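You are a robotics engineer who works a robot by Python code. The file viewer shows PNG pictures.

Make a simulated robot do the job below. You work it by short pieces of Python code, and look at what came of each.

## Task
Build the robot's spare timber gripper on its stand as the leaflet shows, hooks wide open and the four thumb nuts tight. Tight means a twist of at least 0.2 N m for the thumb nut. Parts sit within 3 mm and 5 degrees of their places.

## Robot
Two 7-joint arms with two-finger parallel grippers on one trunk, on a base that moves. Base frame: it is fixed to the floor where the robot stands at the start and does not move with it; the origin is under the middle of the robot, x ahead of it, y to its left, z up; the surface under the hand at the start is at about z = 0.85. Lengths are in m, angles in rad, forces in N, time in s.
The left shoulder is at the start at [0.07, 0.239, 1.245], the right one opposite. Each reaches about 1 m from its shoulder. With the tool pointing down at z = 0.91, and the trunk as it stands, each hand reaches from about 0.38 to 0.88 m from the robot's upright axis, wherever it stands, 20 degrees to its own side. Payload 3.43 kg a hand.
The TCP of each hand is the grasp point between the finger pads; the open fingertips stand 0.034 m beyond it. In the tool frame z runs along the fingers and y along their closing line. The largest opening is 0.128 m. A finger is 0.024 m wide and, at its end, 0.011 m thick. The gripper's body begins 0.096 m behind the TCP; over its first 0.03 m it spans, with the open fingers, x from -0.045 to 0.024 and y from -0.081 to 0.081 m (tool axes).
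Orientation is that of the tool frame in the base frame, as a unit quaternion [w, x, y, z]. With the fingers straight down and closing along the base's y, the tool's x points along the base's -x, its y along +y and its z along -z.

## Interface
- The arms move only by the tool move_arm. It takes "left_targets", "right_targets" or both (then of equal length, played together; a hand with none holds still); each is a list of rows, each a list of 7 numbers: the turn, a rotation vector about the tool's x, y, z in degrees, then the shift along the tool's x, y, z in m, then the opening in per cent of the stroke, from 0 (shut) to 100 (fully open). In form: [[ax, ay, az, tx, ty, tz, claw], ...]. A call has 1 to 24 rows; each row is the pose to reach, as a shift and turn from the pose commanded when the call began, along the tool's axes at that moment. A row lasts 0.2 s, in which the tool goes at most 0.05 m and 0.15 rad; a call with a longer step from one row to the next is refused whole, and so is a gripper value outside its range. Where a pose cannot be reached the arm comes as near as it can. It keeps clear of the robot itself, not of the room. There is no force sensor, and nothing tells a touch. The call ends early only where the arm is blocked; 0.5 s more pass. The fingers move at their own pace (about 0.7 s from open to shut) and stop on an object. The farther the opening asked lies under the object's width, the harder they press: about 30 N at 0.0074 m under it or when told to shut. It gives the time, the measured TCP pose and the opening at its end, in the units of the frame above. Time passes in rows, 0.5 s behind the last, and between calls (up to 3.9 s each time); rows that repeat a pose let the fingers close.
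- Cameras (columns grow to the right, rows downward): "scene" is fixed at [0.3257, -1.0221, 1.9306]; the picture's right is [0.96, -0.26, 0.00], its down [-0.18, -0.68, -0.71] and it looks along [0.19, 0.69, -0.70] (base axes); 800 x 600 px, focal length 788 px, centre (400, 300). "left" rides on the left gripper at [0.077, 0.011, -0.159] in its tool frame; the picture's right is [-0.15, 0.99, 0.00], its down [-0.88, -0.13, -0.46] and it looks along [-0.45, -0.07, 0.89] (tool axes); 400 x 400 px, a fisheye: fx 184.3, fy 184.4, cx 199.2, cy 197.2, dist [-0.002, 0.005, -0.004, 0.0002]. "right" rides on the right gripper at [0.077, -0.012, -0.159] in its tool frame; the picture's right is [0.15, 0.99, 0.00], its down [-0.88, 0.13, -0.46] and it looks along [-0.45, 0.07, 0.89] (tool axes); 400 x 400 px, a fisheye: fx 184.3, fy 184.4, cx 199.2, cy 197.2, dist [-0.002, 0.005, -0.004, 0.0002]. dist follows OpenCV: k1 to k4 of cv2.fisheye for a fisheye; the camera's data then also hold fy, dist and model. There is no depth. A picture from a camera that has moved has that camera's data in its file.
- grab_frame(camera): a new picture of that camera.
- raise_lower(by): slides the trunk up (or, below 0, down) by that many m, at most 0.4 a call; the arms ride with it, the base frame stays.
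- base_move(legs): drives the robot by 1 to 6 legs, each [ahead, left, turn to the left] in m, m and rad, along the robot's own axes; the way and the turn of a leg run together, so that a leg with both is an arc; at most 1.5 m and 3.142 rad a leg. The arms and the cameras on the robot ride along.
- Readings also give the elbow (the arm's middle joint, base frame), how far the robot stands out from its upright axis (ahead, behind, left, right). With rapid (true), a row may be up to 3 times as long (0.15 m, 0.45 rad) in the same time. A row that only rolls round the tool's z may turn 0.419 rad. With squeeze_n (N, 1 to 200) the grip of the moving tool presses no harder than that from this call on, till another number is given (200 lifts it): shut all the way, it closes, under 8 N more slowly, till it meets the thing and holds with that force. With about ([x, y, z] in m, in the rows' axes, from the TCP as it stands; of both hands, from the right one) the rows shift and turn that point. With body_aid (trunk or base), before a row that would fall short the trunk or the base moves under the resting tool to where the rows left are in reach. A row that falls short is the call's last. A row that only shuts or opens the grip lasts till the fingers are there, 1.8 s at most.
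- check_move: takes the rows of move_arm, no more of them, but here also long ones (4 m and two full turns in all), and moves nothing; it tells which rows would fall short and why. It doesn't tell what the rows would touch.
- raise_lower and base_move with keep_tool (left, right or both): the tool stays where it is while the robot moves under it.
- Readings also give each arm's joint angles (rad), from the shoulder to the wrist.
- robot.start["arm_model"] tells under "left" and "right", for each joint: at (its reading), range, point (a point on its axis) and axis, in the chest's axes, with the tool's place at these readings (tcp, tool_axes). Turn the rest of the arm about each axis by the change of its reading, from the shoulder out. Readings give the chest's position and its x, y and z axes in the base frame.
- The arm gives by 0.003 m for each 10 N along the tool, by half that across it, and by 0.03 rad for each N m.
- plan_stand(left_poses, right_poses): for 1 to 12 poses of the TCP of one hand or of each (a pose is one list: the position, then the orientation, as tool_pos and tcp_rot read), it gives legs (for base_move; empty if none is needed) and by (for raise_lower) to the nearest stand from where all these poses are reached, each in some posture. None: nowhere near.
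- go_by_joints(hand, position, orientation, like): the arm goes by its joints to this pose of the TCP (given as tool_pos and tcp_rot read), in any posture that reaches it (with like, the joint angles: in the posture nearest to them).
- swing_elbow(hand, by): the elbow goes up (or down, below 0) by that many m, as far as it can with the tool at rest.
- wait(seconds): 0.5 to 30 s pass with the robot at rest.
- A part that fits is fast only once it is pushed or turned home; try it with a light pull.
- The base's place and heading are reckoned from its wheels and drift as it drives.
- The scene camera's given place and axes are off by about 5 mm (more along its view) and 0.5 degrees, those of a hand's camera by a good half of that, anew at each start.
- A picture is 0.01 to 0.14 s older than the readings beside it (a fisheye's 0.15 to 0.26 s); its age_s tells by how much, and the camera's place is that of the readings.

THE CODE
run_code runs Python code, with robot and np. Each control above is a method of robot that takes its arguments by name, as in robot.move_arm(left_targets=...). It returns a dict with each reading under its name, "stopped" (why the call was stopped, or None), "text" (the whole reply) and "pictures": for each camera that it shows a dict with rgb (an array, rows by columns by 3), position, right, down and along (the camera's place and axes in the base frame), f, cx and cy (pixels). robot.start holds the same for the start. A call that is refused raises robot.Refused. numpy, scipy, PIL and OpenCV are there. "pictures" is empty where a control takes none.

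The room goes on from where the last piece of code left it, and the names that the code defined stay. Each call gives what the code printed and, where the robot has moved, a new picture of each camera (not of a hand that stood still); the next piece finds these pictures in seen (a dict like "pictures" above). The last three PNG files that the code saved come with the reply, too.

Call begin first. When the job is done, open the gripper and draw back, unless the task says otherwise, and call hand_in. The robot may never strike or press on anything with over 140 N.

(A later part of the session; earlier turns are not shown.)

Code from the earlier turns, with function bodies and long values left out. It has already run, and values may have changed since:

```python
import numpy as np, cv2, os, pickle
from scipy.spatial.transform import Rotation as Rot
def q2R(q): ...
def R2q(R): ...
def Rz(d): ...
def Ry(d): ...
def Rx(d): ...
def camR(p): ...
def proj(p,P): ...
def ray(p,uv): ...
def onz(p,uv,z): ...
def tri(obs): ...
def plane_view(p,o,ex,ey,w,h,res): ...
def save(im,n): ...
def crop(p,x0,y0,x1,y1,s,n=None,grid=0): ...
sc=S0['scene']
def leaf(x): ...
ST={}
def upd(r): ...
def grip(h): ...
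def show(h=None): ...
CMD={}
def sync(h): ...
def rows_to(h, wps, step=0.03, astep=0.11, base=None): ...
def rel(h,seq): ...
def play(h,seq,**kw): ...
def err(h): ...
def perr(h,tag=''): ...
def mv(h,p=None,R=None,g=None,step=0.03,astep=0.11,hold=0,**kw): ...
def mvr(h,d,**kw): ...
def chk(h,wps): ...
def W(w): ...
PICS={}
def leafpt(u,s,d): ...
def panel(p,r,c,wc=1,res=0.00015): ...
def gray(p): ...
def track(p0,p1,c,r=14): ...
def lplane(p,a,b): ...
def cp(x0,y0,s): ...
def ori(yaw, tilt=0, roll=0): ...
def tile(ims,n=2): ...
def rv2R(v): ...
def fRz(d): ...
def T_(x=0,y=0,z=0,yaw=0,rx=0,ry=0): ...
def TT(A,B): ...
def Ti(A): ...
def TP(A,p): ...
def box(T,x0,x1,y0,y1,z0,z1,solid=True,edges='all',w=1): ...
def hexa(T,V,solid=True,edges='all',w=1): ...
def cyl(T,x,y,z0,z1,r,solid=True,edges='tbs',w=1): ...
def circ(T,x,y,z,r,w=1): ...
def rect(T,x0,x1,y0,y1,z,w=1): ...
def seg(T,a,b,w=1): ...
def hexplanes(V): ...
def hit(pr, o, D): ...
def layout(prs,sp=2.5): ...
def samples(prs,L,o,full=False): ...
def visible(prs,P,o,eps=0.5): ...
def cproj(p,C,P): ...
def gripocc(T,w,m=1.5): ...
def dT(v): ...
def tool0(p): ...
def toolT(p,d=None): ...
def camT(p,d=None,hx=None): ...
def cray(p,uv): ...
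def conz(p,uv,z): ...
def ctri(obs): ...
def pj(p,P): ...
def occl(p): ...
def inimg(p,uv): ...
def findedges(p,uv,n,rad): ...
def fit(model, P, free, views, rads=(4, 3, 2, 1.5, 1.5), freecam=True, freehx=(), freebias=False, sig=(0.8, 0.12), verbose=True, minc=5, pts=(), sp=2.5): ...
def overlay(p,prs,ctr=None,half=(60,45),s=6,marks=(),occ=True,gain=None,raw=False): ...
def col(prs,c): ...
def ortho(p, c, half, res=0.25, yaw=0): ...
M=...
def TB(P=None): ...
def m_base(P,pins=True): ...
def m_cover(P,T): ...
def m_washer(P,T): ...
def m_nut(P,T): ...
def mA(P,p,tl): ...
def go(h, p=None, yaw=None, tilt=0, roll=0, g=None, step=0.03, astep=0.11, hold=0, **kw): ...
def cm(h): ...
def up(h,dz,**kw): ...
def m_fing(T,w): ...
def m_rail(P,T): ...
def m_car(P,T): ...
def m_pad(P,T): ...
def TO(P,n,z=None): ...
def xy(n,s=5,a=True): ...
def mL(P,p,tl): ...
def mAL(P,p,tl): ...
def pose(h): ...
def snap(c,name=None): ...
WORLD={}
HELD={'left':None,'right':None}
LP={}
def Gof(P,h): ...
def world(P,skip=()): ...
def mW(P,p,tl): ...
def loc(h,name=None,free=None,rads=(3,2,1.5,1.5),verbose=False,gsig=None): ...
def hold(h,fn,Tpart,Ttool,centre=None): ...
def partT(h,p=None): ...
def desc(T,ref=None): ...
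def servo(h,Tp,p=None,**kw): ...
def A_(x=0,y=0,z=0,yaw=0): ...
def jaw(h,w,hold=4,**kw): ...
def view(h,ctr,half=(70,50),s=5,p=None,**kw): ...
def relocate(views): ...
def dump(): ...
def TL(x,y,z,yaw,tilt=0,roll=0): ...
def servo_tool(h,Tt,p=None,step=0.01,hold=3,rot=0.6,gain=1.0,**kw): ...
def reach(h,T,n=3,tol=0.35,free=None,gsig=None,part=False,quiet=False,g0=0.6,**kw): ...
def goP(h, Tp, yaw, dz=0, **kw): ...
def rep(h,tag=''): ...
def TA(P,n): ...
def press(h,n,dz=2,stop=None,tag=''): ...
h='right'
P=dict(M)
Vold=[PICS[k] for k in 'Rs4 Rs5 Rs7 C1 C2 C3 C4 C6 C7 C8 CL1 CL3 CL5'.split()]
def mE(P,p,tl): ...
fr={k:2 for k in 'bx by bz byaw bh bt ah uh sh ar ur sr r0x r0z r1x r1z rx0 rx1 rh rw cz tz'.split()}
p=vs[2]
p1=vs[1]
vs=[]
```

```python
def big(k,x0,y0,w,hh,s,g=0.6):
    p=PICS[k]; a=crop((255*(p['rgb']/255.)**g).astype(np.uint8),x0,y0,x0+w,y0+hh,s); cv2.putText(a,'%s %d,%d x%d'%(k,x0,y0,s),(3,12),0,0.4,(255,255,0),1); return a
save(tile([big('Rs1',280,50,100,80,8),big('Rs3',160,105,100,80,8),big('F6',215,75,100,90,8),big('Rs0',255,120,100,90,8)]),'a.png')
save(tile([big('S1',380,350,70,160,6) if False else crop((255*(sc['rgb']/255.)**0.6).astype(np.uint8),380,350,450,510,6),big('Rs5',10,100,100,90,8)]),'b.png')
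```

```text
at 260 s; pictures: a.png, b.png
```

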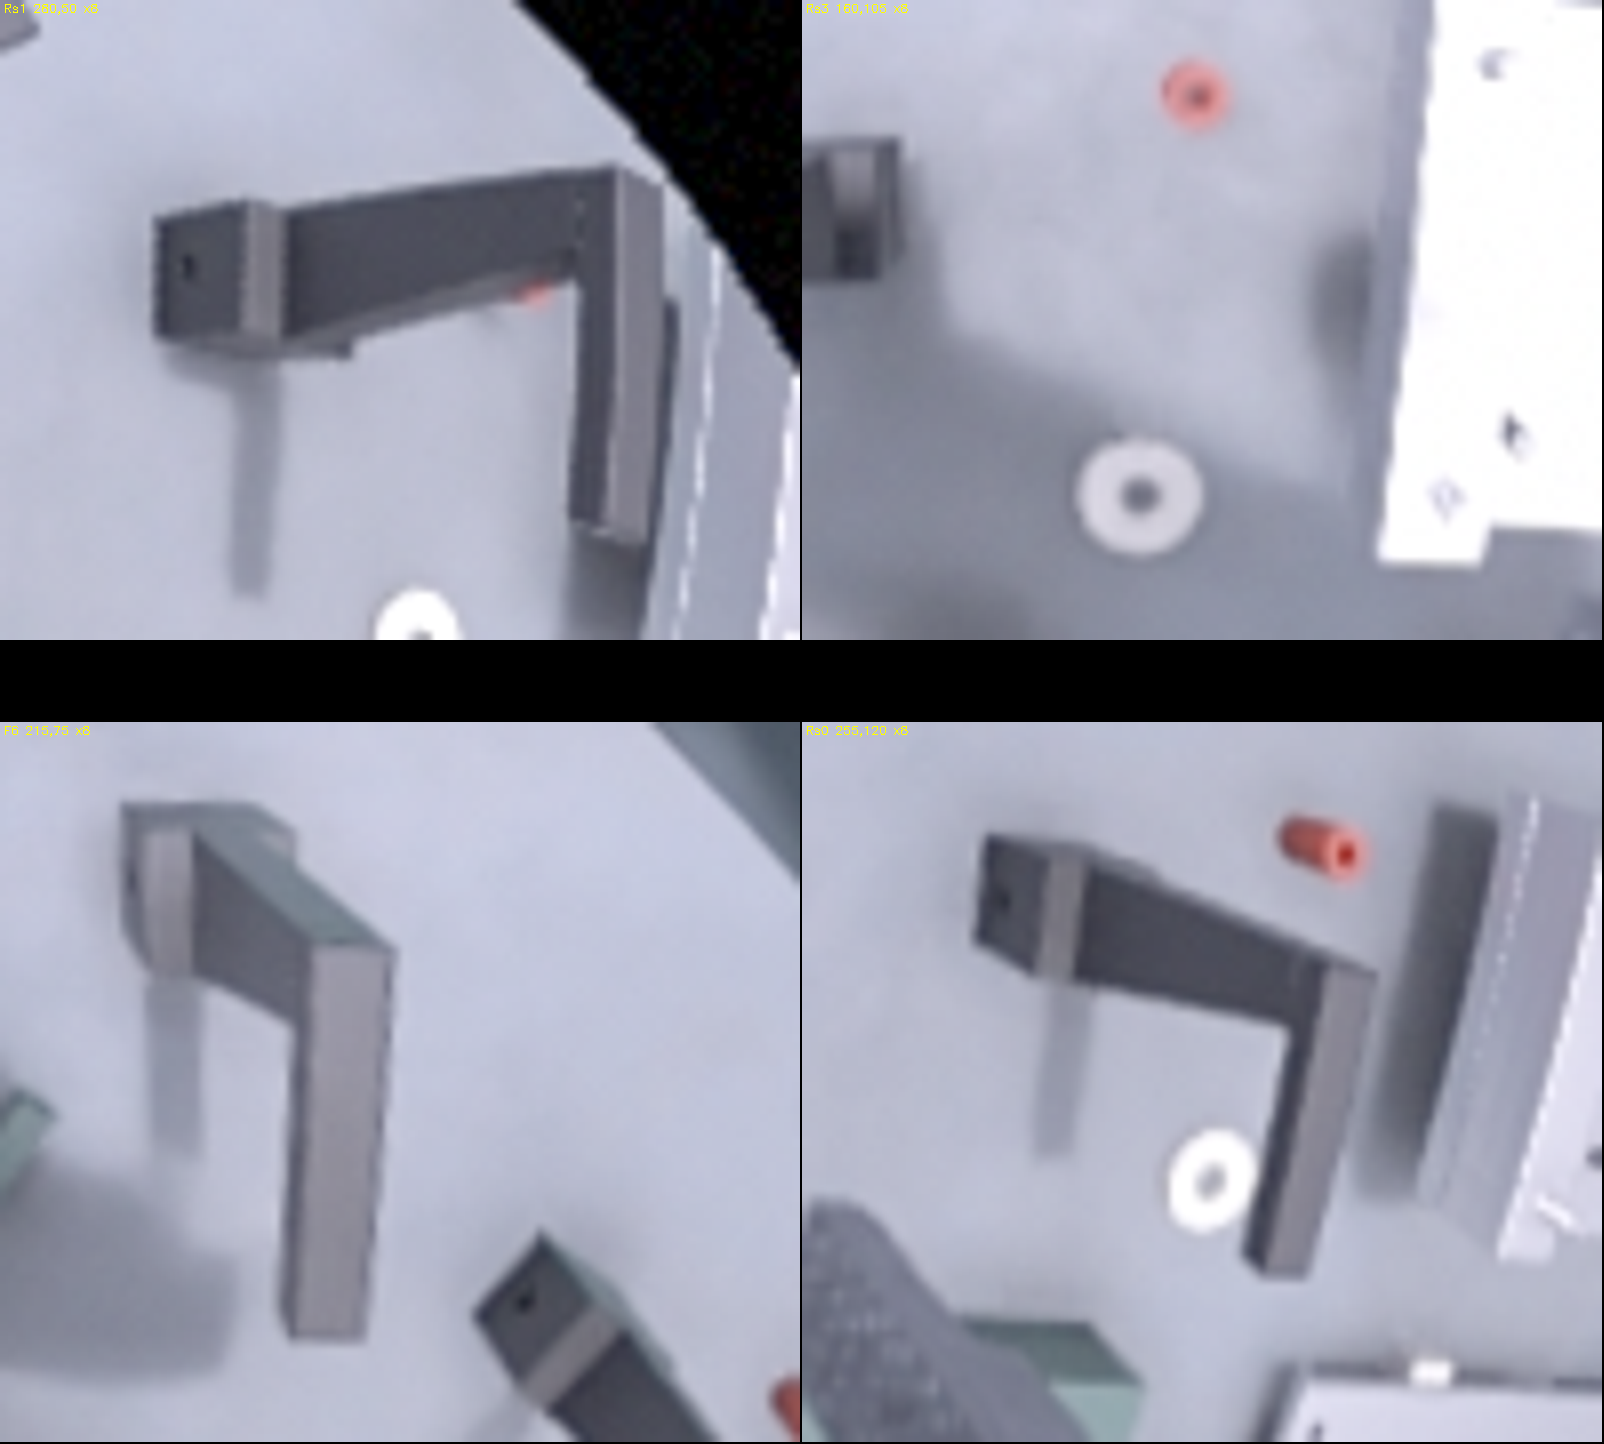

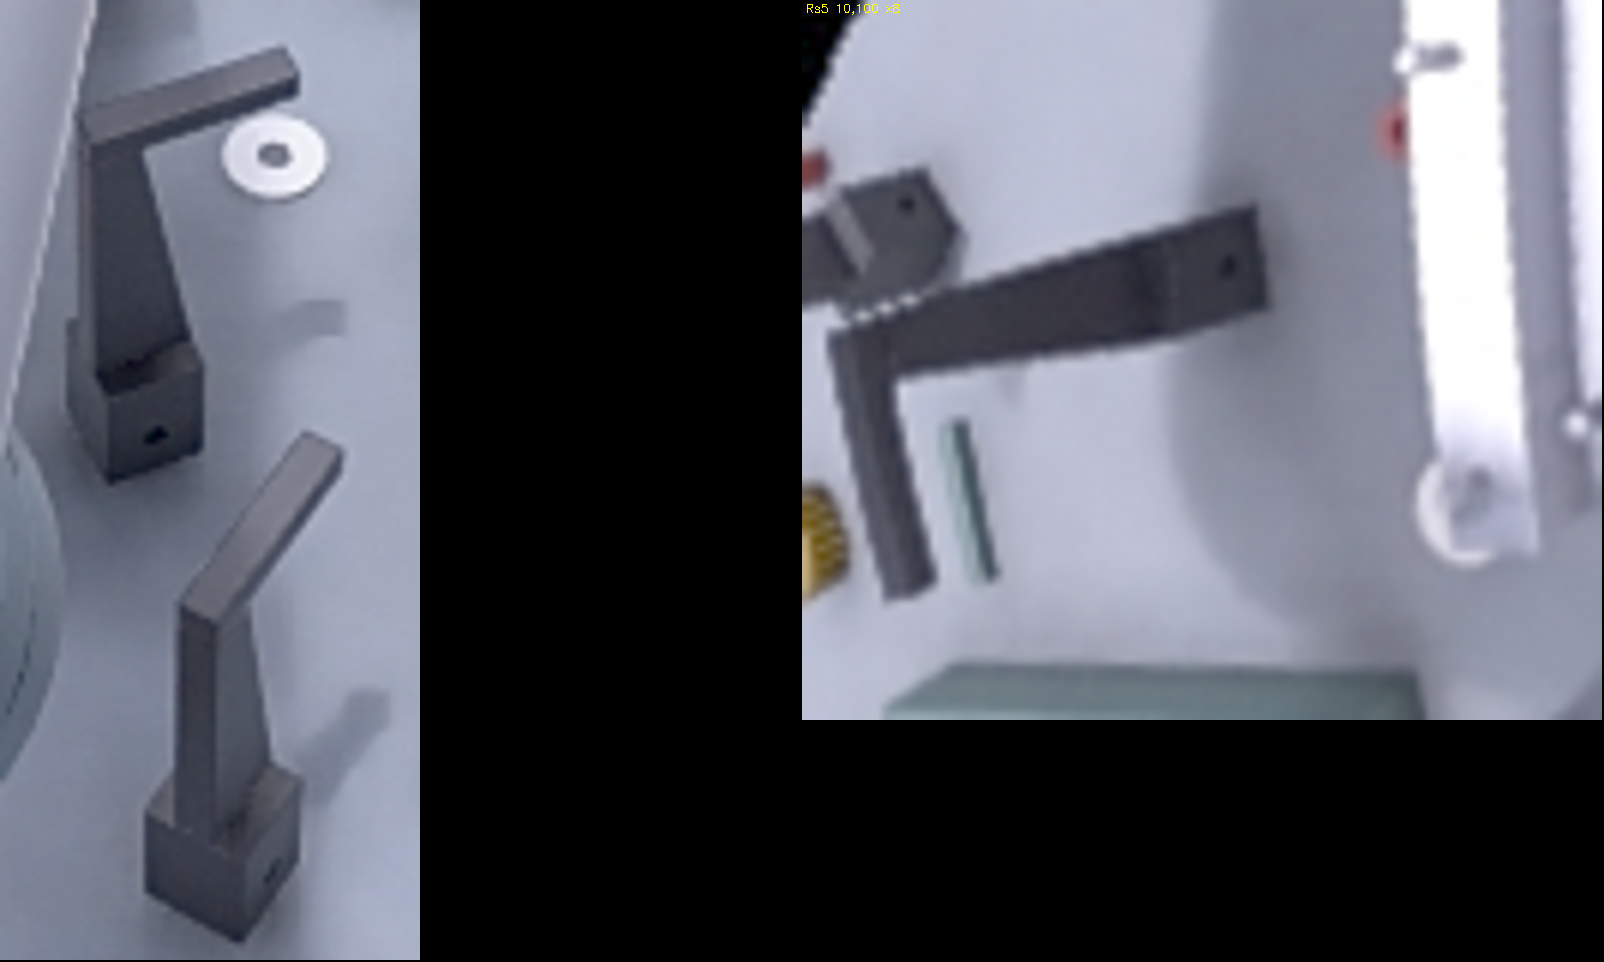

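```python
A=cp(280,50,8); B=lambda X,Y:cp(255,120,8)(X-802,Y-722); C=lambda X,Y:cp(10,100,8)(X-802,Y); D=lambda X,Y:cp(215,75,8)(X,Y-722)
a,b,c,d=[PICS[k] for k in('Rs1','Rs0','Rs5','F6')]
for k,o in dict(botback=[(a,A(154,216)),(b,B(987,833)),(d,D(541,1232))],botfront=[(a,A(154,337)),(b,B(974,941)),(d,D(474,1313))],topback=[(a,A(247,200)),(b,B(1054,847))],hole=[(a,A(188,265)),(b,B(1001,901)),(d,D(524,1300))],
  barbackR=[(a,A(617,166)),(b,B(1327,962))],barbackL=[(a,A(660,185)),(b,B(1376,972))],bartipR=[(a,A(604,536)),(b,B(1262,1277))],bartipRb=[(a,A(569,521)),(b,B(1243,1255))],inner=[(a,A(577,250)),(b,B(1290,1025))]).items(): print(k,*ctri(o))
for uv in [(122,802),(122,932),(250,802)]: print('h1',conz(d,D(*uv),850.3))
def ft(i,X,Y): return (PICS['F%d'%i],cp(50,20,2)(X-602*(i%3),Y-442*(i//3)))
for k,o in dict(b0=[ft(0,215,106),ft(6,536,1173)],b1=[ft(6,337,959),ft(4,657,618),ft(1,756,237)],gear=[ft(6,211,1064),ft(5,1432,555),ft(2,1620,257)],
 p0=[ft(0,409,200),ft(3,267,641),ft(4,1026,631)],p1=[ft(0,397,258),ft(3,325,676),ft(4,970,668)],s0=[ft(1,1025,150),ft(2,1446,168),ft(4,903,719)],s1=[ft(1,1005,220),ft(2,1528,178),ft(4,843,765)],
 hc0=[ft(0,376,163),ft(3,221,644)],hc1=[ft(0,437,173),ft(3,258,588),ft(4,1065,639)],hc2=[ft(1,961,238),ft(2,1562,199)],pad=[ft(1,1040,287),ft(5,1469,723)],bar0=[ft(5,1596,517),ft(4,779,637)],bar1=[ft(5,1588,588),ft(4,819,686)]).items(): print(k,*ctri(o))
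```

```text
botback [ 516.7619 -265.7775  846.2249] [[0.4, -0.1], [0.2, 0.1], [-0.4, -0.3]]
botfront [ 544.9883 -260.1839  844.4794] [[0.1, -0.2], [0.5, 0.1], [-0.6, -0.2]]
topback [ 514.3896 -261.287   876.3278] [[-0.3, -0.2], [0.3, 0.1]]
hole [ 530.9932 -266.164   865.3348] [[0.1, -0.1], [0.3, -0.0], [-0.4, -0.1]]
barbackR [ 514.9473 -256.137   982.6258] [[-0.4, -0.2], [0.3, 0.2]]
barbackL [ 513.4707 -246.1021  984.0211] [[0.0, 0.0], [-0.0, -0.0]]
bartipR [ 575.0126 -246.2516  982.5104] [[-0.4, -0.2], [0.3, 0.2]]
bartipRb [ 573.9129 -246.7675  974.6298] [[-0.2, -0.1], [0.1, 0.1]]
inner [ 528.8131 -253.2313  972.842 ] [[0.0, 0.0], [-0.0, -0.0]]
h1 [ 511.6987 -413.2559  850.3   ]
h1 [ 533.9226 -393.8158  850.3   ]
h1 [ 493.0701 -393.3158  850.3   ]
b0 [ 492.7506 -171.0257  869.4933] [[-0.6, -0.3], [-0.5, 0.1]]
b1 [ 488.4713 -459.5449  868.9386] [[-0.1, 0.1], [0.5, 0.0], [-0.5, 0.3]]
gear [ 621.1847 -486.9917  866.5974] [[0.3, -0.1], [0.1, 0.2], [0.3, 0.1]]
p0 [ 671.5723 -215.0346  899.3181] [[-0.1, 0.4], [-0.6, -0.2], [0.0, 0.2]]
p1 [ 676.2048 -265.1181  900.4576] [[-0.2, 0.2], [-0.4, -0.1], [0.1, 0.2]]
s0 [ 681.2721 -324.5678  913.2492] [[-0.3, 0.1], [-0.5, -0.3], [-0.2, 0.2]]
s1 [ 686.7816 -379.514   913.7122] [[0.0, 0.8], [-0.6, -0.4], [-0.2, -0.5]]
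hc0 [ 640.7183 -190.5455  877.0996] [[0.0, -0.3], [0.3, 0.1]]
hc1 [ 694.8554 -184.2988  882.2434] [[0.0, 1.3], [-2.5, -0.6], [-0.5, 0.6]]
hc2 [ 666.6773 -413.1429  885.0944] [[0.0, -0.1], [0.1, 0.1]]
pad [ 764.3247 -448.4096  863.7479] [[0.1, 0.1], [0.1, -0.1]]
bar0 [ 576.4913 -381.8224  854.2195] [[0.1, -0.1], [0.0, 0.1]]
bar1 [ 630.9355 -376.1348  857.516 ] [[-0.3, 0.4], [-0.1, -0.4]]
at 260 s; pictures: none, as the robot has not moved
```

```python
mod3=r'''
def m_hook(P,T):
    a,b,c,t=P['ha'],P['hb'],P['hc'],P['ht']; z1,z2=P['hz1'],P['hz2']
    return [box(T,-a,a,-b,b,0,c),hexa(T,[[-a,-t,c],[a,-t,c],[a,t,c],[-a,t,c],[-a,-t,z1],[P['hn'],-t,z1],[P['hn'],t,z1],[-a,t,z1]],edges=[4,5,6,7]),
      box(T,-a,P['hl'],-t,t,z1,z2,edges=[0,1,2,3,4,5,6,7,9]),seg(T,[P['hn'],t,z1],[P['hl'],t,z1]),seg(T,[P['hn'],-t,z1],[P['hl'],-t,z1])]+[circ(TT(T,(np.array([0,s*b,P['hhz']]),Rx(-90*s))),0,0,0,P['hhr']) for s in(1,-1)]
def m_buf(P,T): return [cyl(T,0,0,0,P['fh'],P['fr']),circ(T,0,0,P['fh'],P['fi'])]
def m_gear(P,T): return [cyl(T,0,0,0,P['gh'],P['gr'],w=0.3),circ(T,0,0,P['gh'],P['gi'],w=2)]
def m_sens(P,T): return [cyl(T,0,0,0,P['eh'],P['er']),cyl(T,0,0,P['eh'],P['eh2'],P['er2'],edges='ts')]
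def m_pinh(P,T): return [cyl(T,0,0,0,P['qh'],P['qr'])]
def m_holder(P): return [box(TO(P,'ho'),-P['how'],P['how'],-P['hol'],P['hol'],0,P['hoh'])]
def m_bar(P): return [box(TO(P,'ba'),-P['bal'],P['bal'],-P['baw'],P['baw'],0,P['bah'])]
'''
open('mod3.py','w').write(mod3); exec(mod3)
M.update(ha=14.5,hb=14,hc=31,ht=5.5,hz1=122,hz2=132,hn=0,hl=46,hhz=15,hhr=2.3,h0x=527.9,h0y=-248.2,h0a=10,h1x=513.1,h1y=-393.2,h1a=42,
 fh=20,fr=6.5,fi=2.6,f0x=492.7,f0y=-171,f1x=488.5,f1y=-459.5,gh=17,gr=19,gi=4.8,g0x=621.2,g0y=-487,eh=24,er=9,eh2=30,er2=4.5,e0x=681.3,e0y=-324.6,e1x=686.8,e1y=-379.5,
 qh=15,qr=7,q0x=671.6,q0y=-215,q1x=676.2,q1y=-265.1,hox=679,hoy=-298,hoa=5.5,how=25,hol=112,hoh=34,bax=603.7,bay=-379,baa=5.5,bal=27,baw=4.5,bah=5,d1x=764.3,d1y=-448.4,d1a=15)
for n in('h0','h1'): WORLD[n]=(lambda n:lambda P:m_hook(P,TO(P,n)))(n)
for n in('f0','f1'): WORLD[n]=(lambda n:lambda P:m_buf(P,TO(P,n)))(n)
for n in('e0','e1'): WORLD[n]=(lambda n:lambda P:m_sens(P,TO(P,n,P['tz']+P['hoh'])))(n)
for n in('q0','q1'): WORLD[n]=(lambda n:lambda P:m_pinh(P,TO(P,n,P['tz']+P['hoh'])))(n)
WORLD.update(g0=lambda P:m_gear(P,TO(P,'g0')),holder=m_holder,bar=m_bar,d1=lambda P:m_pad(P,TO(P,'d1')))
VR=[PICS['F%d'%i] for i in range(7)]+[PICS['Rs%d'%i] for i in range(4)]
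def mR(P,p,tl): return world(P,skip=('r0','r1','k0','k1','n0','n1','n2','n3','d0'))
fr={}
for n in 'h0 h1 ho ba d1'.split(): fr.update(xy(n))
for n in 'f0 f1 e0 e1 q0 q1 g0 w'.split(): fr.update(xy(n,a=False))
fr.update({k:3 for k in 'how hol hoh'.split()})
fit(mR,M,fr,VR,rads=(4,3),sp=4,freecam=False,verbose=False)
fr.update({k:2 for k in 'ha hb hc ht hz1 hz2 hn hl hhz hhr fh fr fi gh gr gi eh er eh2 er2 qh qr bal baw bah wh wi wr'.split()})
fit(mR,M,fr,VR,rads=(3,2,1.5,1.5),sp=4)
save(tile([overlay(PICS[k],mR(M,0,0),c,(140,100),3) for k,c in(('F6',(220,135)),('F4',(200,135)),('F2',(200,130)),('Rs1',(260,120)))]),'a.png')
```

```text
h0x=528.72(0.13) h0y=-249.94(0.11) h0a=8.91(0.18) h1x=513.59(0.15) h1y=-392.41(0.16) h1a=42.74(0.16) hox=678.37(0.12) hoy=-298.43(0.15) hoa=5.45(0.04) bax=603.47(0.30) bay=-379.51(0.23) baa=4.97(0.50) d1x=762.32(0.24) d1y=-448.19(0.22) d1a=20.26(0.59) f0x=492.30(0.19) f0y=-171.58(0.19) f1x=488.33(0.24) f1y=-459.16(0.25) e0x=681.24(0.17) e0y=-324.54(0.16) e1x=686.48(0.18) e1y=-379.38(0.18) q0x=670.47(0.17) q0y=-215.27(0.19) q1x=675.25(0.18) q1y=-265.00(0.19) g0x=620.97(0.21) g0y=-486.37(0.25) wx=592.91(0.11) wy=-168.18(0.14) how=24.80(0.05) hol=111.00(0.13) hoh=38.46(0.16) ha=14.43(0.07) hb=14.50(0.07) hc=37.61(0.28) ht=5.73(0.04) hz1=127.68(0.27) hz2=136.18(0.19) hn=-0.62(0.21) hl=44.72(0.17) hhz=17.71(0.62) hhr=0.63(0.44) fh=22.37(0.40) fr=6.77(0.10) fi=2.61(0.12) gh=18.60(0.37) gr=19.19(0.16) gi=4.50(0.10) eh=21.69(0.28) er=8.74(0.07) eh2=30.43(0.30) er2=4.82(0.11) qh=14.34(0.26) qr=6.32(0.08) bal=27.33(0.28) baw=4.86(0.17) bah=6.84(0.55) wh=3.47(0.24) wi=4.47(0.14) wr=15.16(0.07) | [(1279, 0.19), (824, 0.21), (1440, 0.25), (1271, 0.22), (1198, 0.18), (1110, 0.2), (1531, 0.21), (1738, 0.23), (1612, 0.2), (1756, 0.21), (1668, 0.23)]
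at 260 s; pictures: a.png
```

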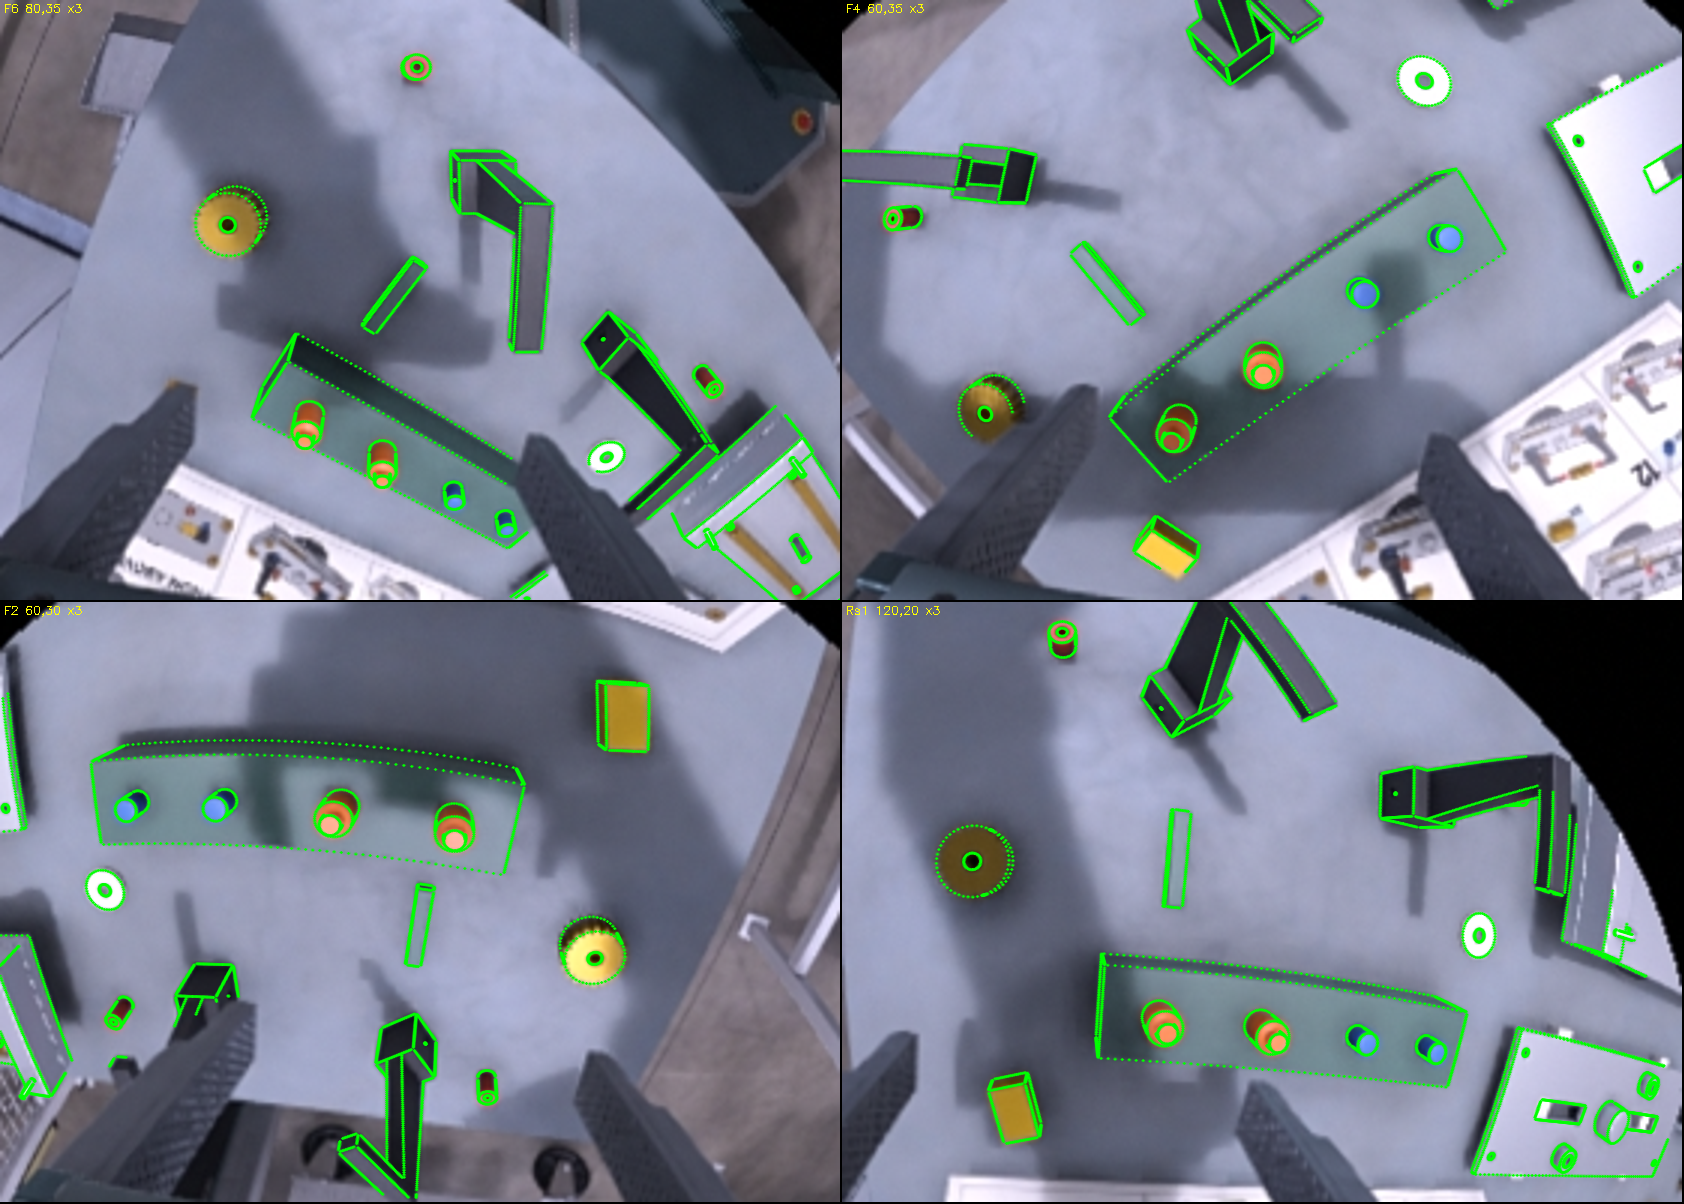

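```python
M.update(hhr=2.4); dump()
h='right'; YA=M['byaw']
def pick(h,n,fn,Tpart,off,yaw,tipz,w0,free,hover=30,zsafe=None,centre=(0,0,0),lift=30,sq=None):
    # off: TCP offset in the part frame (x,y); tipz: fingertip height above the part's origin
    def Tt(dz):
        T=Tpart(); q=TP(T,[off[0],off[1],tipz+34+dz]); return TL(q[0],q[1],q[2],yaw() if callable(yaw) else yaw)
    y=yaw() if callable(yaw) else yaw
    if zsafe: go(h,[Tt(0)[0][0],Tt(0)[0][1],zsafe],y,g=W(w0/1000))
    go(h,Tt(hover)[0],y,g=W(w0/1000),step=0.02,hold=3)
    p=loc(h,free=free); print('dev',np.round(p['dev'],1))
    reach(h,Tt(5),1,g0=0.5); reach(h,Tt(0),2,tol=0.5)
    p=loc(h,free=free)
    return p
def grab(h,n,fn,Tpart,free,centre=(0,0,0),**kw):
    w=jaw(h,0,6,**kw); p=loc(h); print('w',w,'dev',np.round(p['dev'],1))
    hold(h,fn,Tpart(),toolT(p),centre=list(centre)); WORLD.pop(n,None); print('G',np.round(HELD[h]['G'][0],2))
go(h,[500,-170,1060],-84.5,g=W(0.035))
pick(h,'f0',m_buf,lambda:T_(M['f0x'],M['f0y'],M['tz'],YA),(0,6),YA-90,11.5,35,xy('f0',1,False))
save(view(h,TP(TO(M,'f0'),[0,0,11]),(45,45),6,raw=True),'a.png')
```

```text
f0x=491.97(0.22) f0y=-171.97(0.22) | [(1071, 0.24)]
dev [1.  0.3 0.5]
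 err [-1.32 -0.74  0.83] [-0.26 -0.12 -0.1 ] dev [-0.8 -0.6  1.1] [-0.29  0.02 -0.16]
 err [-0.27  0.23 -0.02] [-0.22 -0.21 -0.13] dev [-0.6 -0.1  0.7] [-0.35 -0.12 -0.23]
f0x=491.88(0.21) f0y=-172.21(0.25) | [(862, 0.2)]
at 269 s; pictures: scene, right, a.png
```

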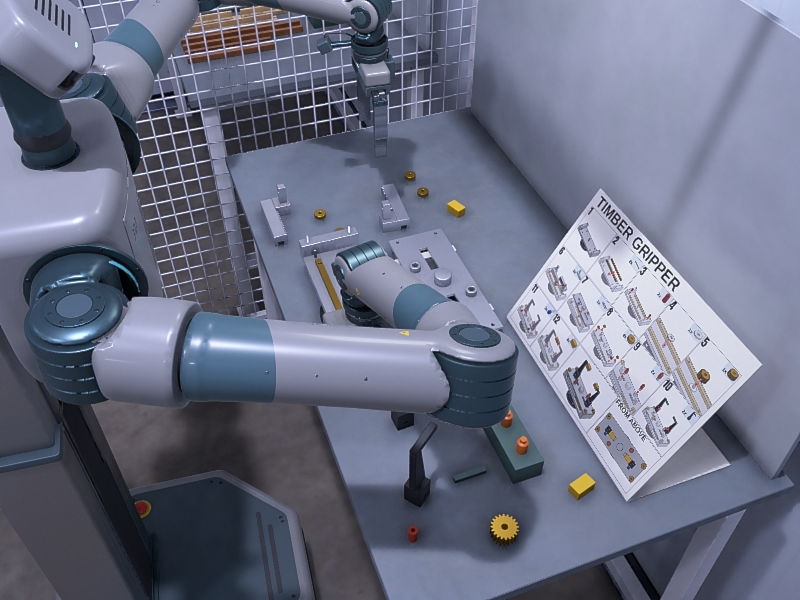

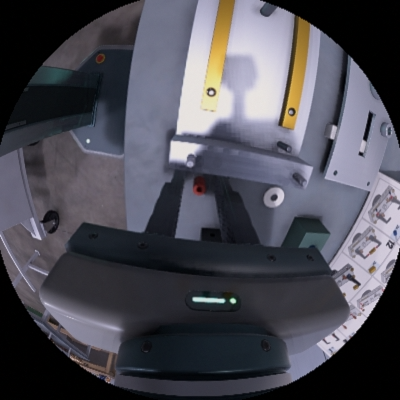

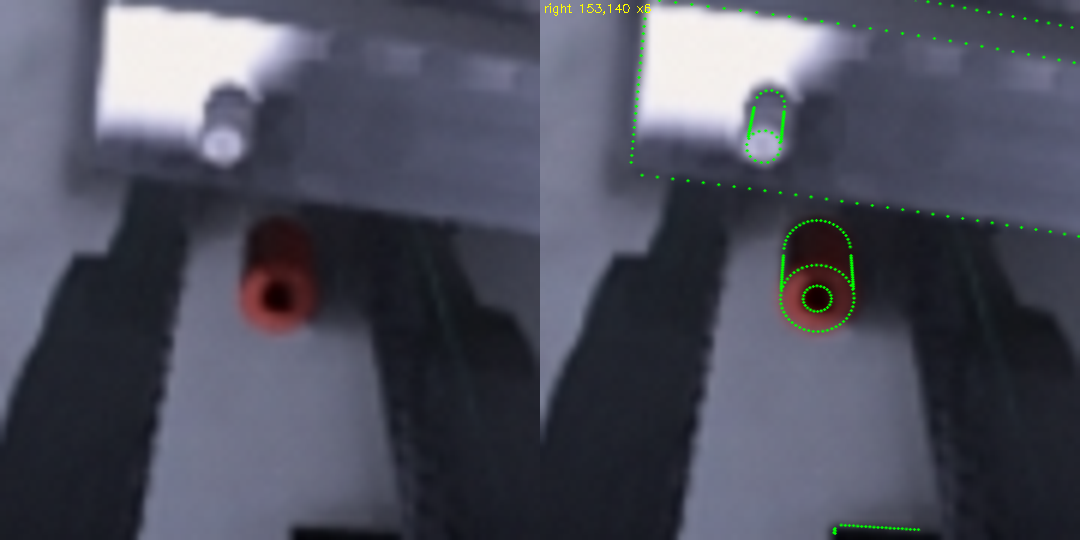

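```python
grab(h,'f0',m_buf,lambda:T_(M['f0x'],M['f0y'],M['tz'],YA),None)
up(h,100,step=0.02,hold=2); p=loc(h,gsig=(.6,.3,0,0,0,0))
a1=view(h,partT(h)[0]+[0,0,11],(35,35),6,raw=True)
goP(h,A_(34,-120,0),YA-90,dz=62); goP(h,A_(34,-120,0),YA-90,dz=38,step=0.012,hold=3); rep(h)
reach(h,A_(34,-120,32),2,part=True); reach(h,A_(34,-120,23),3,part=True)
save(tile([a1,view(h,partT(h)[0]+[0,0,0],(35,35),6,raw=True)],1),'a.png')
```

```text
w 12.1 dev [-1.1  0.1  0.8]
G [-6.43  0.   45.57]
gr0=0.07(0.32) gr1=0.08(0.26) | [(1439, 0.2)]
 part [  34.52 -119.3    38.43] rot [0.32 0.26 0.05] dev [0.7 0.5 0.5] [-0.02  0.15 -0.05] w 12.1
 err [0.21 0.32 0.16] [ 0.11 -0.17  0.06] dev [0.3 0.4 0.8] [ 0.02 -0.05 -0.02]
 err [ 0.9   0.62 -0.51] [ 0.01 -0.1  -0.  ] dev [1.1 0.9 0.2] [-0.04 -0.05 -0.06]
 err [-0.22 -0.02  0.57] [-0.09 -0.    0.01] dev [0.8 0.9 0.8] [-0.14  0.01 -0.05]
 err [-0.5  -0.99 -0.65] [-0.07 -0.04  0.02] dev [ 0.3 -0.   0.1] [-0.15 -0.03 -0.04]
at 279 s; pictures: scene, right, a.png
```

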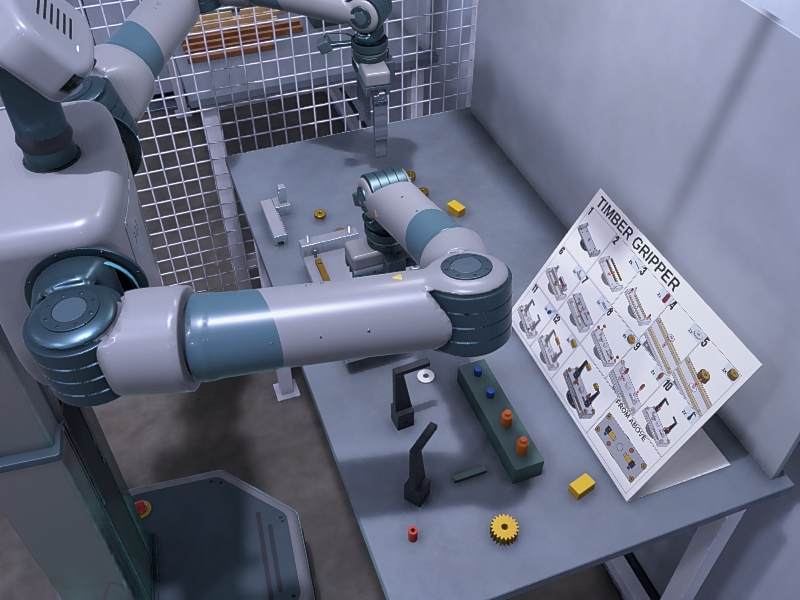

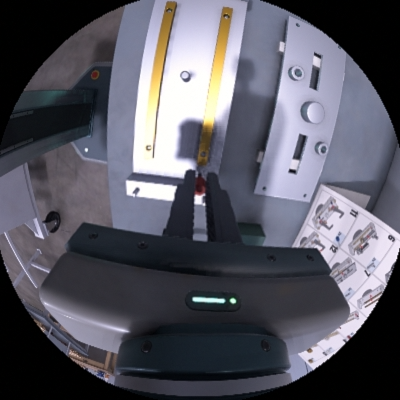

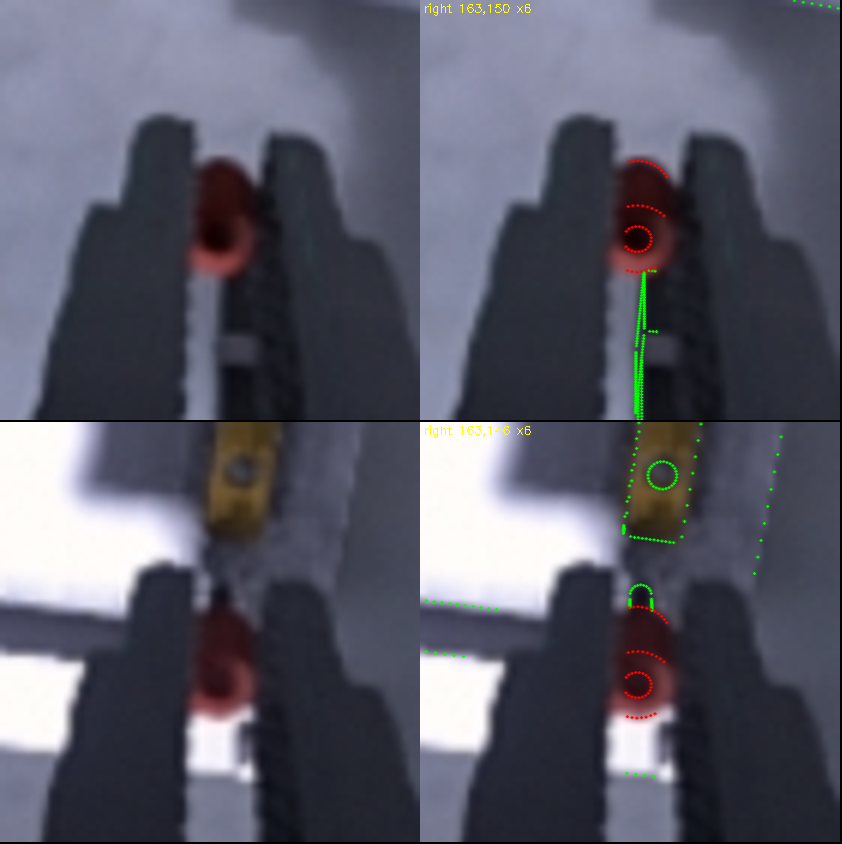

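```python
def nudge(h,Tp,dz=None,gain=0.7,hold=2,rot=0.0):
    # lateral correction toward Tp, vertical step dz (mm) or toward Tp
    C=partT(h) if HELD[h] else toolT(LP[h]); e=(Tp[0]-C[0])*gain
    if dz is not None: e[2]=dz
    a=Rot.from_matrix(Tp[1]@C[1].T).as_rotvec()*rot
    c=CMD[h]; Rn=rv2R(a); piv=C[0]/1000-(toolT(LP[h])[0]/1000-c[0])
    mv(h,piv+Rn@(c[0]-piv)+e/1000,Rn@c[1],hold=hold,step=0.005)
T=A_(34,-120,0)
for dz in (0,0,-1,-1.5,-1.5,-1.5):
    nudge(h,T,dz); rep(h); print(ST['chest position'],ST['right_elbow'])
```

```text
part [  34.05 -120.82   22.52] rot [-0.08 -0.    0.01] dev [ 0.6 -0.5  0.2] [-0.15 -0.   -0.05] w 12.1
[0.0632, -0.1154, 1.2708] [0.5539, -0.4184, 1.2883]
 part [  34.11 -119.53   22.77] rot [-0.03  0.   -0.01] dev [0.6 0.1 0.5] [-0.11  0.01 -0.06] w 12.1
[0.065, -0.1165, 1.2699] [0.5538, -0.4203, 1.2877]
 part [  33.67 -119.81   21.96] rot [-0.06 -0.01  0.01] dev [0.3 0.2 0.7] [-0.14 -0.   -0.05] w 12.1
[0.065, -0.1166, 1.2699] [0.5511, -0.4202, 1.2869]
 part [  34.01 -119.89   20.08] rot [-0.04 -0.01 -0.01] dev [0.4 0.2 0.3] [-0.12 -0.   -0.06] w 12.1
[0.065, -0.1166, 1.2699] [0.5544, -0.4208, 1.2872]
 part [  33.72 -119.39   19.68] rot [-0.08 -0.03  0.  ] dev [0.  0.8 1.4] [-0.15 -0.03 -0.05] w 12.1
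[0.0649, -0.1166, 1.27] [0.5518, -0.4158, 1.2878]
 part [  34.2  -120.7    17.87] rot [-0.06 -0.06  0.06] dev [ 0.3 -0.1  1.1] [-0.14 -0.05  0.  ] w 12.1
[0.065, -0.1166, 1.2699] [0.5536, -0.4158, 1.2833]
at 284 s; pictures: scene, right
```

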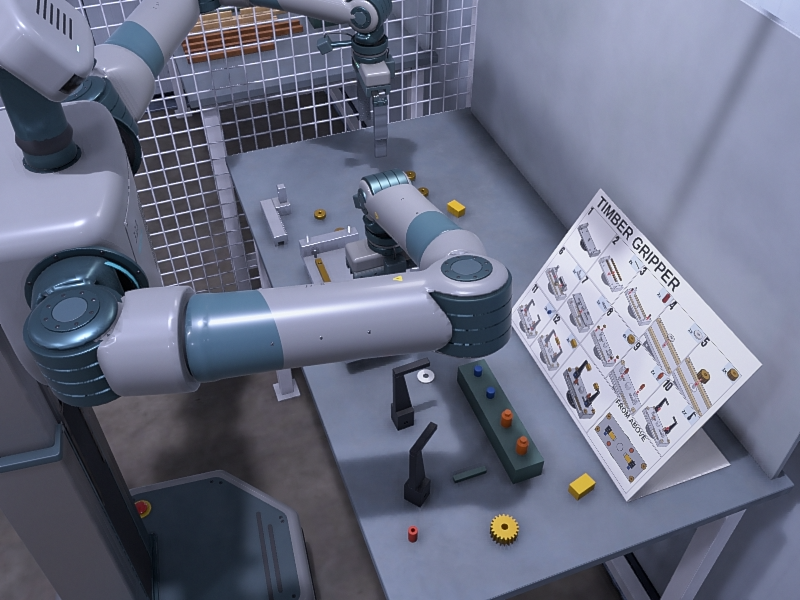

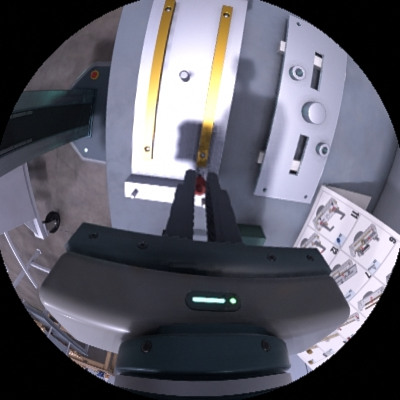

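```python
nudge(h,T,-2,gain=0.4); rep(h)
press(h,8,2.5,stop=4)
save(view(h,partT(h)[0]+[0,0,10],(35,35),6,raw=True),'a.png')
```

```text
part [  34.08 -120.42   16.05] rot [-0.05  0.03  0.03] dev [ 0.4 -0.1  1.3] [-0.13  0.03 -0.02] w 12.1
 part [  34.24 -120.84   13.88] rot [-0.    0.03  0.02] dev [ 0.6 -0.5  1.6] [-0.09  0.04 -0.04] w 12.1
 part [  33.98 -121.22   10.41] rot [ 0.09 -0.01  0.06] dev [ 0.3 -1.   0.7] [0.01 0.01 0.  ] w 12.1
 part [  34.03 -121.      9.31] rot [ 0.13  0.15 -0.  ] dev [ 0.5 -0.8  2.1] [ 0.04  0.17 -0.06] w 12.1
 part [  34.1  -121.02    4.89] rot [-0.05  0.03  0.02] dev [ 0.5 -0.7  0.1] [-0.13  0.03 -0.04] w 12.1
 part [  34.02 -121.14    2.46] rot [ 0.03 -0.01  0.04] dev [ 0.4 -0.9  0.2] [-0.04  0.   -0.01] w 12.1
 part [  33.96 -121.1     0.26] rot [0.07 0.16 0.01] dev [ 0.4 -0.9  0.5] [-0.02  0.17 -0.05] w 12.1
 part [  33.97 -120.97    0.09] rot [-0.07  0.02 -0.01] dev [ 0.3 -0.6  2.8] [-0.15  0.02 -0.06] w 12.1
 part [  34.01 -120.96   -0.01] rot [-0.16 -0.03  0.  ] dev [ 0.3 -0.5  5.2] [-0.23 -0.04 -0.05] w 12.0
at 291 s; pictures: scene, right, a.png
```

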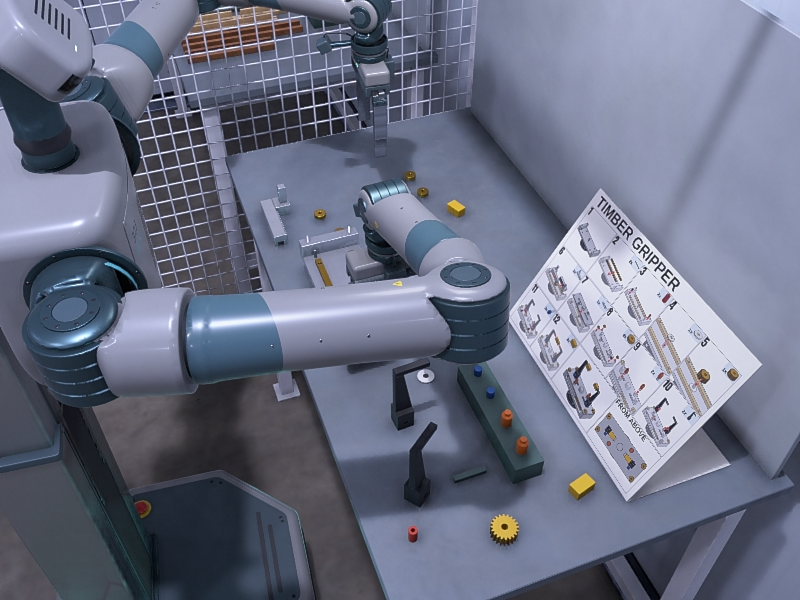

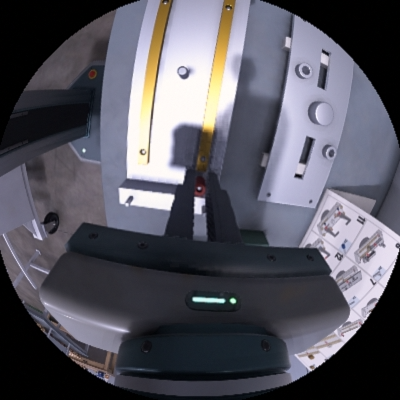

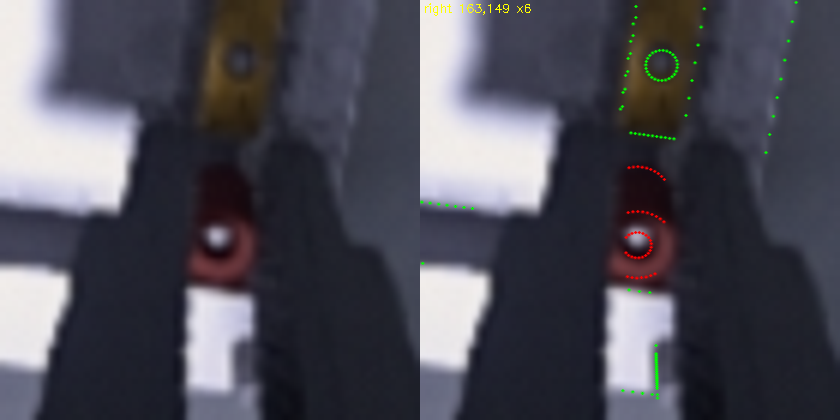

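```python
def release(h,n,fn,pos,w,back=4.5,lift=70):
    up(h,back,hold=1); print('open',jaw(h,w)); HELD[h]=None
    M.update({n+k:float(v) for k,v in zip('xyza',pos)}); WORLD[n]=lambda P:fn(P,TA(P,n))
    if lift: up(h,lift,step=0.015)
release(h,'f0',m_buf,(34,-120.5,0.3,0),26); M['uy']=120.5
go(h,[540,-150,1065]); go(h,[490,-465,1065],g=W(0.035))
pick(h,'f1',m_buf,lambda:T_(M['f1x'],M['f1y'],M['tz'],YA),(0,-6),YA-90,11.5,35,xy('f1',1,False))
a1=view(h,TP(TO(M,'f1'),[0,0,11]),(35,35),6,raw=True)
grab(h,'f1',m_buf,lambda:T_(M['f1x'],M['f1y'],M['tz'],YA),None)
up(h,60,step=0.02,hold=2); p=loc(h,gsig=(.6,.3,0,0,0,0))
save(tile([a1,view(h,partT(h)[0]+[0,0,11],(35,35),6,raw=True)],1),'a.png')
```

```text
open 25.9
f1x=487.93(0.29) f1y=-458.92(0.27) | [(816, 0.19)]
dev [ 0.5 -0.4 -0.1]
 err [-0.62 -0.05  0.81] [-0.07  0.11 -0.11] dev [0.  0.2 1.1] [-0.15  0.17 -0.2 ]
 err [ 0.28 -0.    0.6 ] [-0.1   0.1  -0.09] dev [0.6 0.2 1.4] [-0.21  0.2  -0.23]
 err [-0.06  0.37  0.11] [-0.07  0.09 -0.08] dev [0.5 0.6 1.4] [-0.22  0.24 -0.25]
f1x=488.16(0.27) f1y=-458.89(0.28) | [(685, 0.22)]
w 12.9 dev [1.2 0.5 1. ]
G [ 6.01  0.   45.17]
gr0=0.28(0.24) gr1=0.09(0.25) | [(890, 0.21)]
at 307 s; pictures: scene, right, a.png
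```

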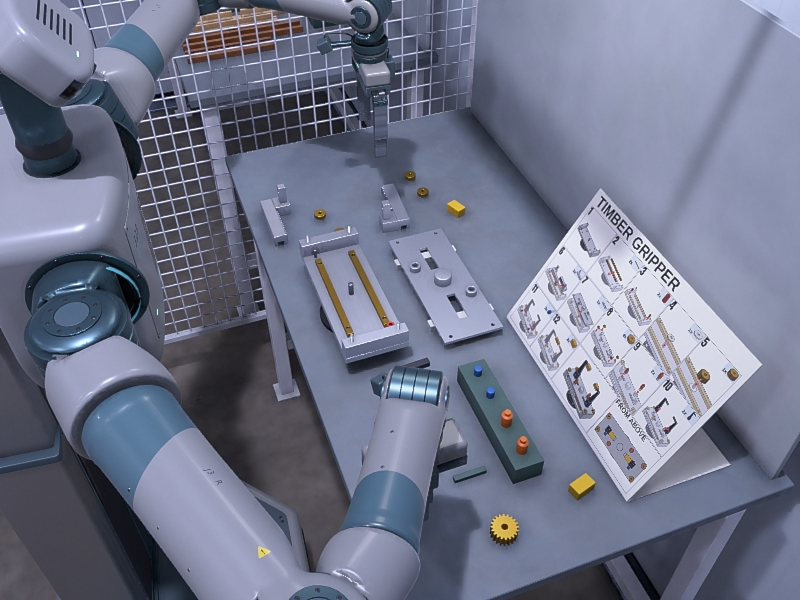

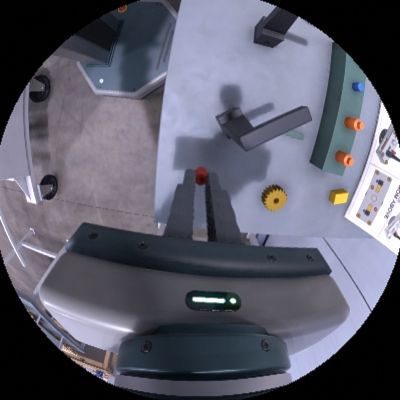

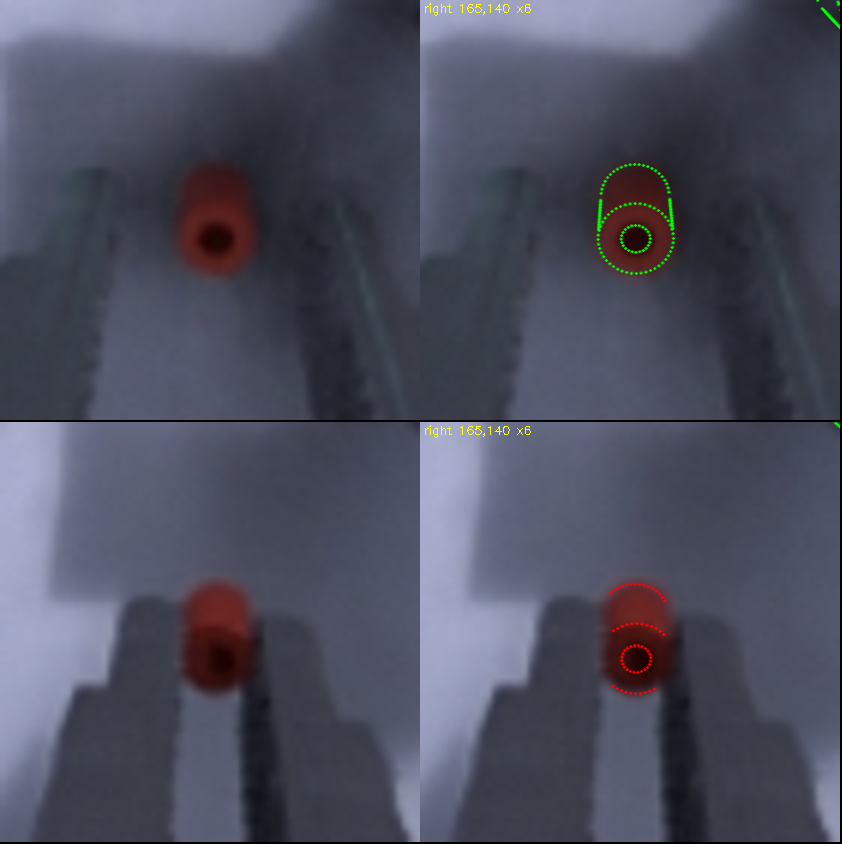

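```python
up(h,110); go(h,[500,-120,1065]); T=A_(-34,120.5,0)
goP(h,T,YA-90,dz=75); goP(h,T,YA-90,dz=40,step=0.012,hold=3); rep(h); show(h)
reach(h,A_(-34,120.5,32),2,part=True); reach(h,A_(-34,120.5,23.5),1,part=True)
for dz in (0,-1,-1.5,-1.5):
    nudge(h,T,dz,gain=0.5); rep(h)
press(h,10,2.5,stop=4)
save(view(h,partT(h)[0]+[0,0,10],(35,35),6,raw=True),'a.png')
```

```text
part [-33.79 121.22  40.23] rot [0.16 0.47 0.1 ] dev [0.5 0.7 0.2] [-0.15  0.09  0.02] w 12.9
right [0.4575 0.131  0.9868] rpy [ -0.01  -0.16 -84.6 ] w 0.0129 q [1.669, -0.318, -1.761, 1.593, -1.485, 1.349, 0.227] elb [0.5225, -0.1933, 1.296] stop None t 315.8
 err [ 0.11 -1.13 -0.84] [-0.07  0.02  0.14] dev [ 0.7 -0.6 -0.2] [-0.22  0.15  0.04]
 err [-0.05 -0.03 -0.78] [-0.1   0.04  0.14] dev [ 0.6 -0.4 -0.8] [-0.28  0.17  0.1 ]
 err [-0.17  0.52  0.59] [-0.13  0.02  0.12] dev [0.5 0.2 0.1] [-0.35  0.17  0.14]
 part [-34.05 120.47  23.73] rot [-0.1   0.08  0.12] dev [ 0.6 -0.1 -0.3] [-0.33  0.22  0.14] w 12.9
 part [-33.27 120.18  22.94] rot [-0.11  0.1   0.1 ] dev [ 1.4 -0.3 -0.1] [-0.33  0.24  0.12] w 12.9
 part [-33.2  120.58  21.49] rot [-0.11  0.04  0.12] dev [ 1.7 -0.1 -0. ] [-0.33  0.18  0.14] w 12.9
 part [-34.49 120.78  19.58] rot [-0.1   0.03  0.13] dev [ 0.8  0.1 -0.4] [-0.32  0.17  0.14] w 12.9
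 part [-34.42 121.05  17.69] rot [-0.12 -0.02  0.11] dev [0.8 0.4 0.2] [-0.34  0.12  0.13] w 12.9
 part [-34.54 121.    14.77] rot [-0.17 -0.01  0.1 ] dev [ 0.7  0.4 -0.2] [-0.39  0.12  0.12] w 12.9
 part [-34.62 120.78  12.97] rot [-0.11 -0.07  0.12] dev [0.6 0.1 0.5] [-0.32  0.07  0.13] w 12.9
 part [-34.58 120.59  10.6 ] rot [-0.04 -0.11  0.13] dev [ 0.6 -0.2  0.6] [-0.25  0.03  0.14] w 12.9
 part [-34.48 120.56   8.62] rot [ 0.02 -0.08  0.09] dev [ 0.8 -0.2  1.1] [-0.2   0.07  0.1 ] w 12.9
 part [-34.39 120.47   5.86] rot [ 0.07 -0.1   0.1 ] dev [ 0.9 -0.3  0.8] [-0.14  0.05  0.12] w 12.9
 part [-34.68 120.79   3.75] rot [-0.23 -0.06  0.04] dev [0.5 0.2 1.3] [-0.44  0.07  0.06] w 12.9
 part [-34.31 120.96   1.8 ] rot [-0.16 -0.07  0.07] dev [0.9 0.3 1.8] [-0.37  0.07  0.08] w 12.9
 part [-34.41 120.95   1.62] rot [ 0.07 -0.13  0.06] dev [0.8 0.1 4.1] [-0.14  0.02  0.08] w 12.9
at 328 s; pictures: scene, right, a.png
```

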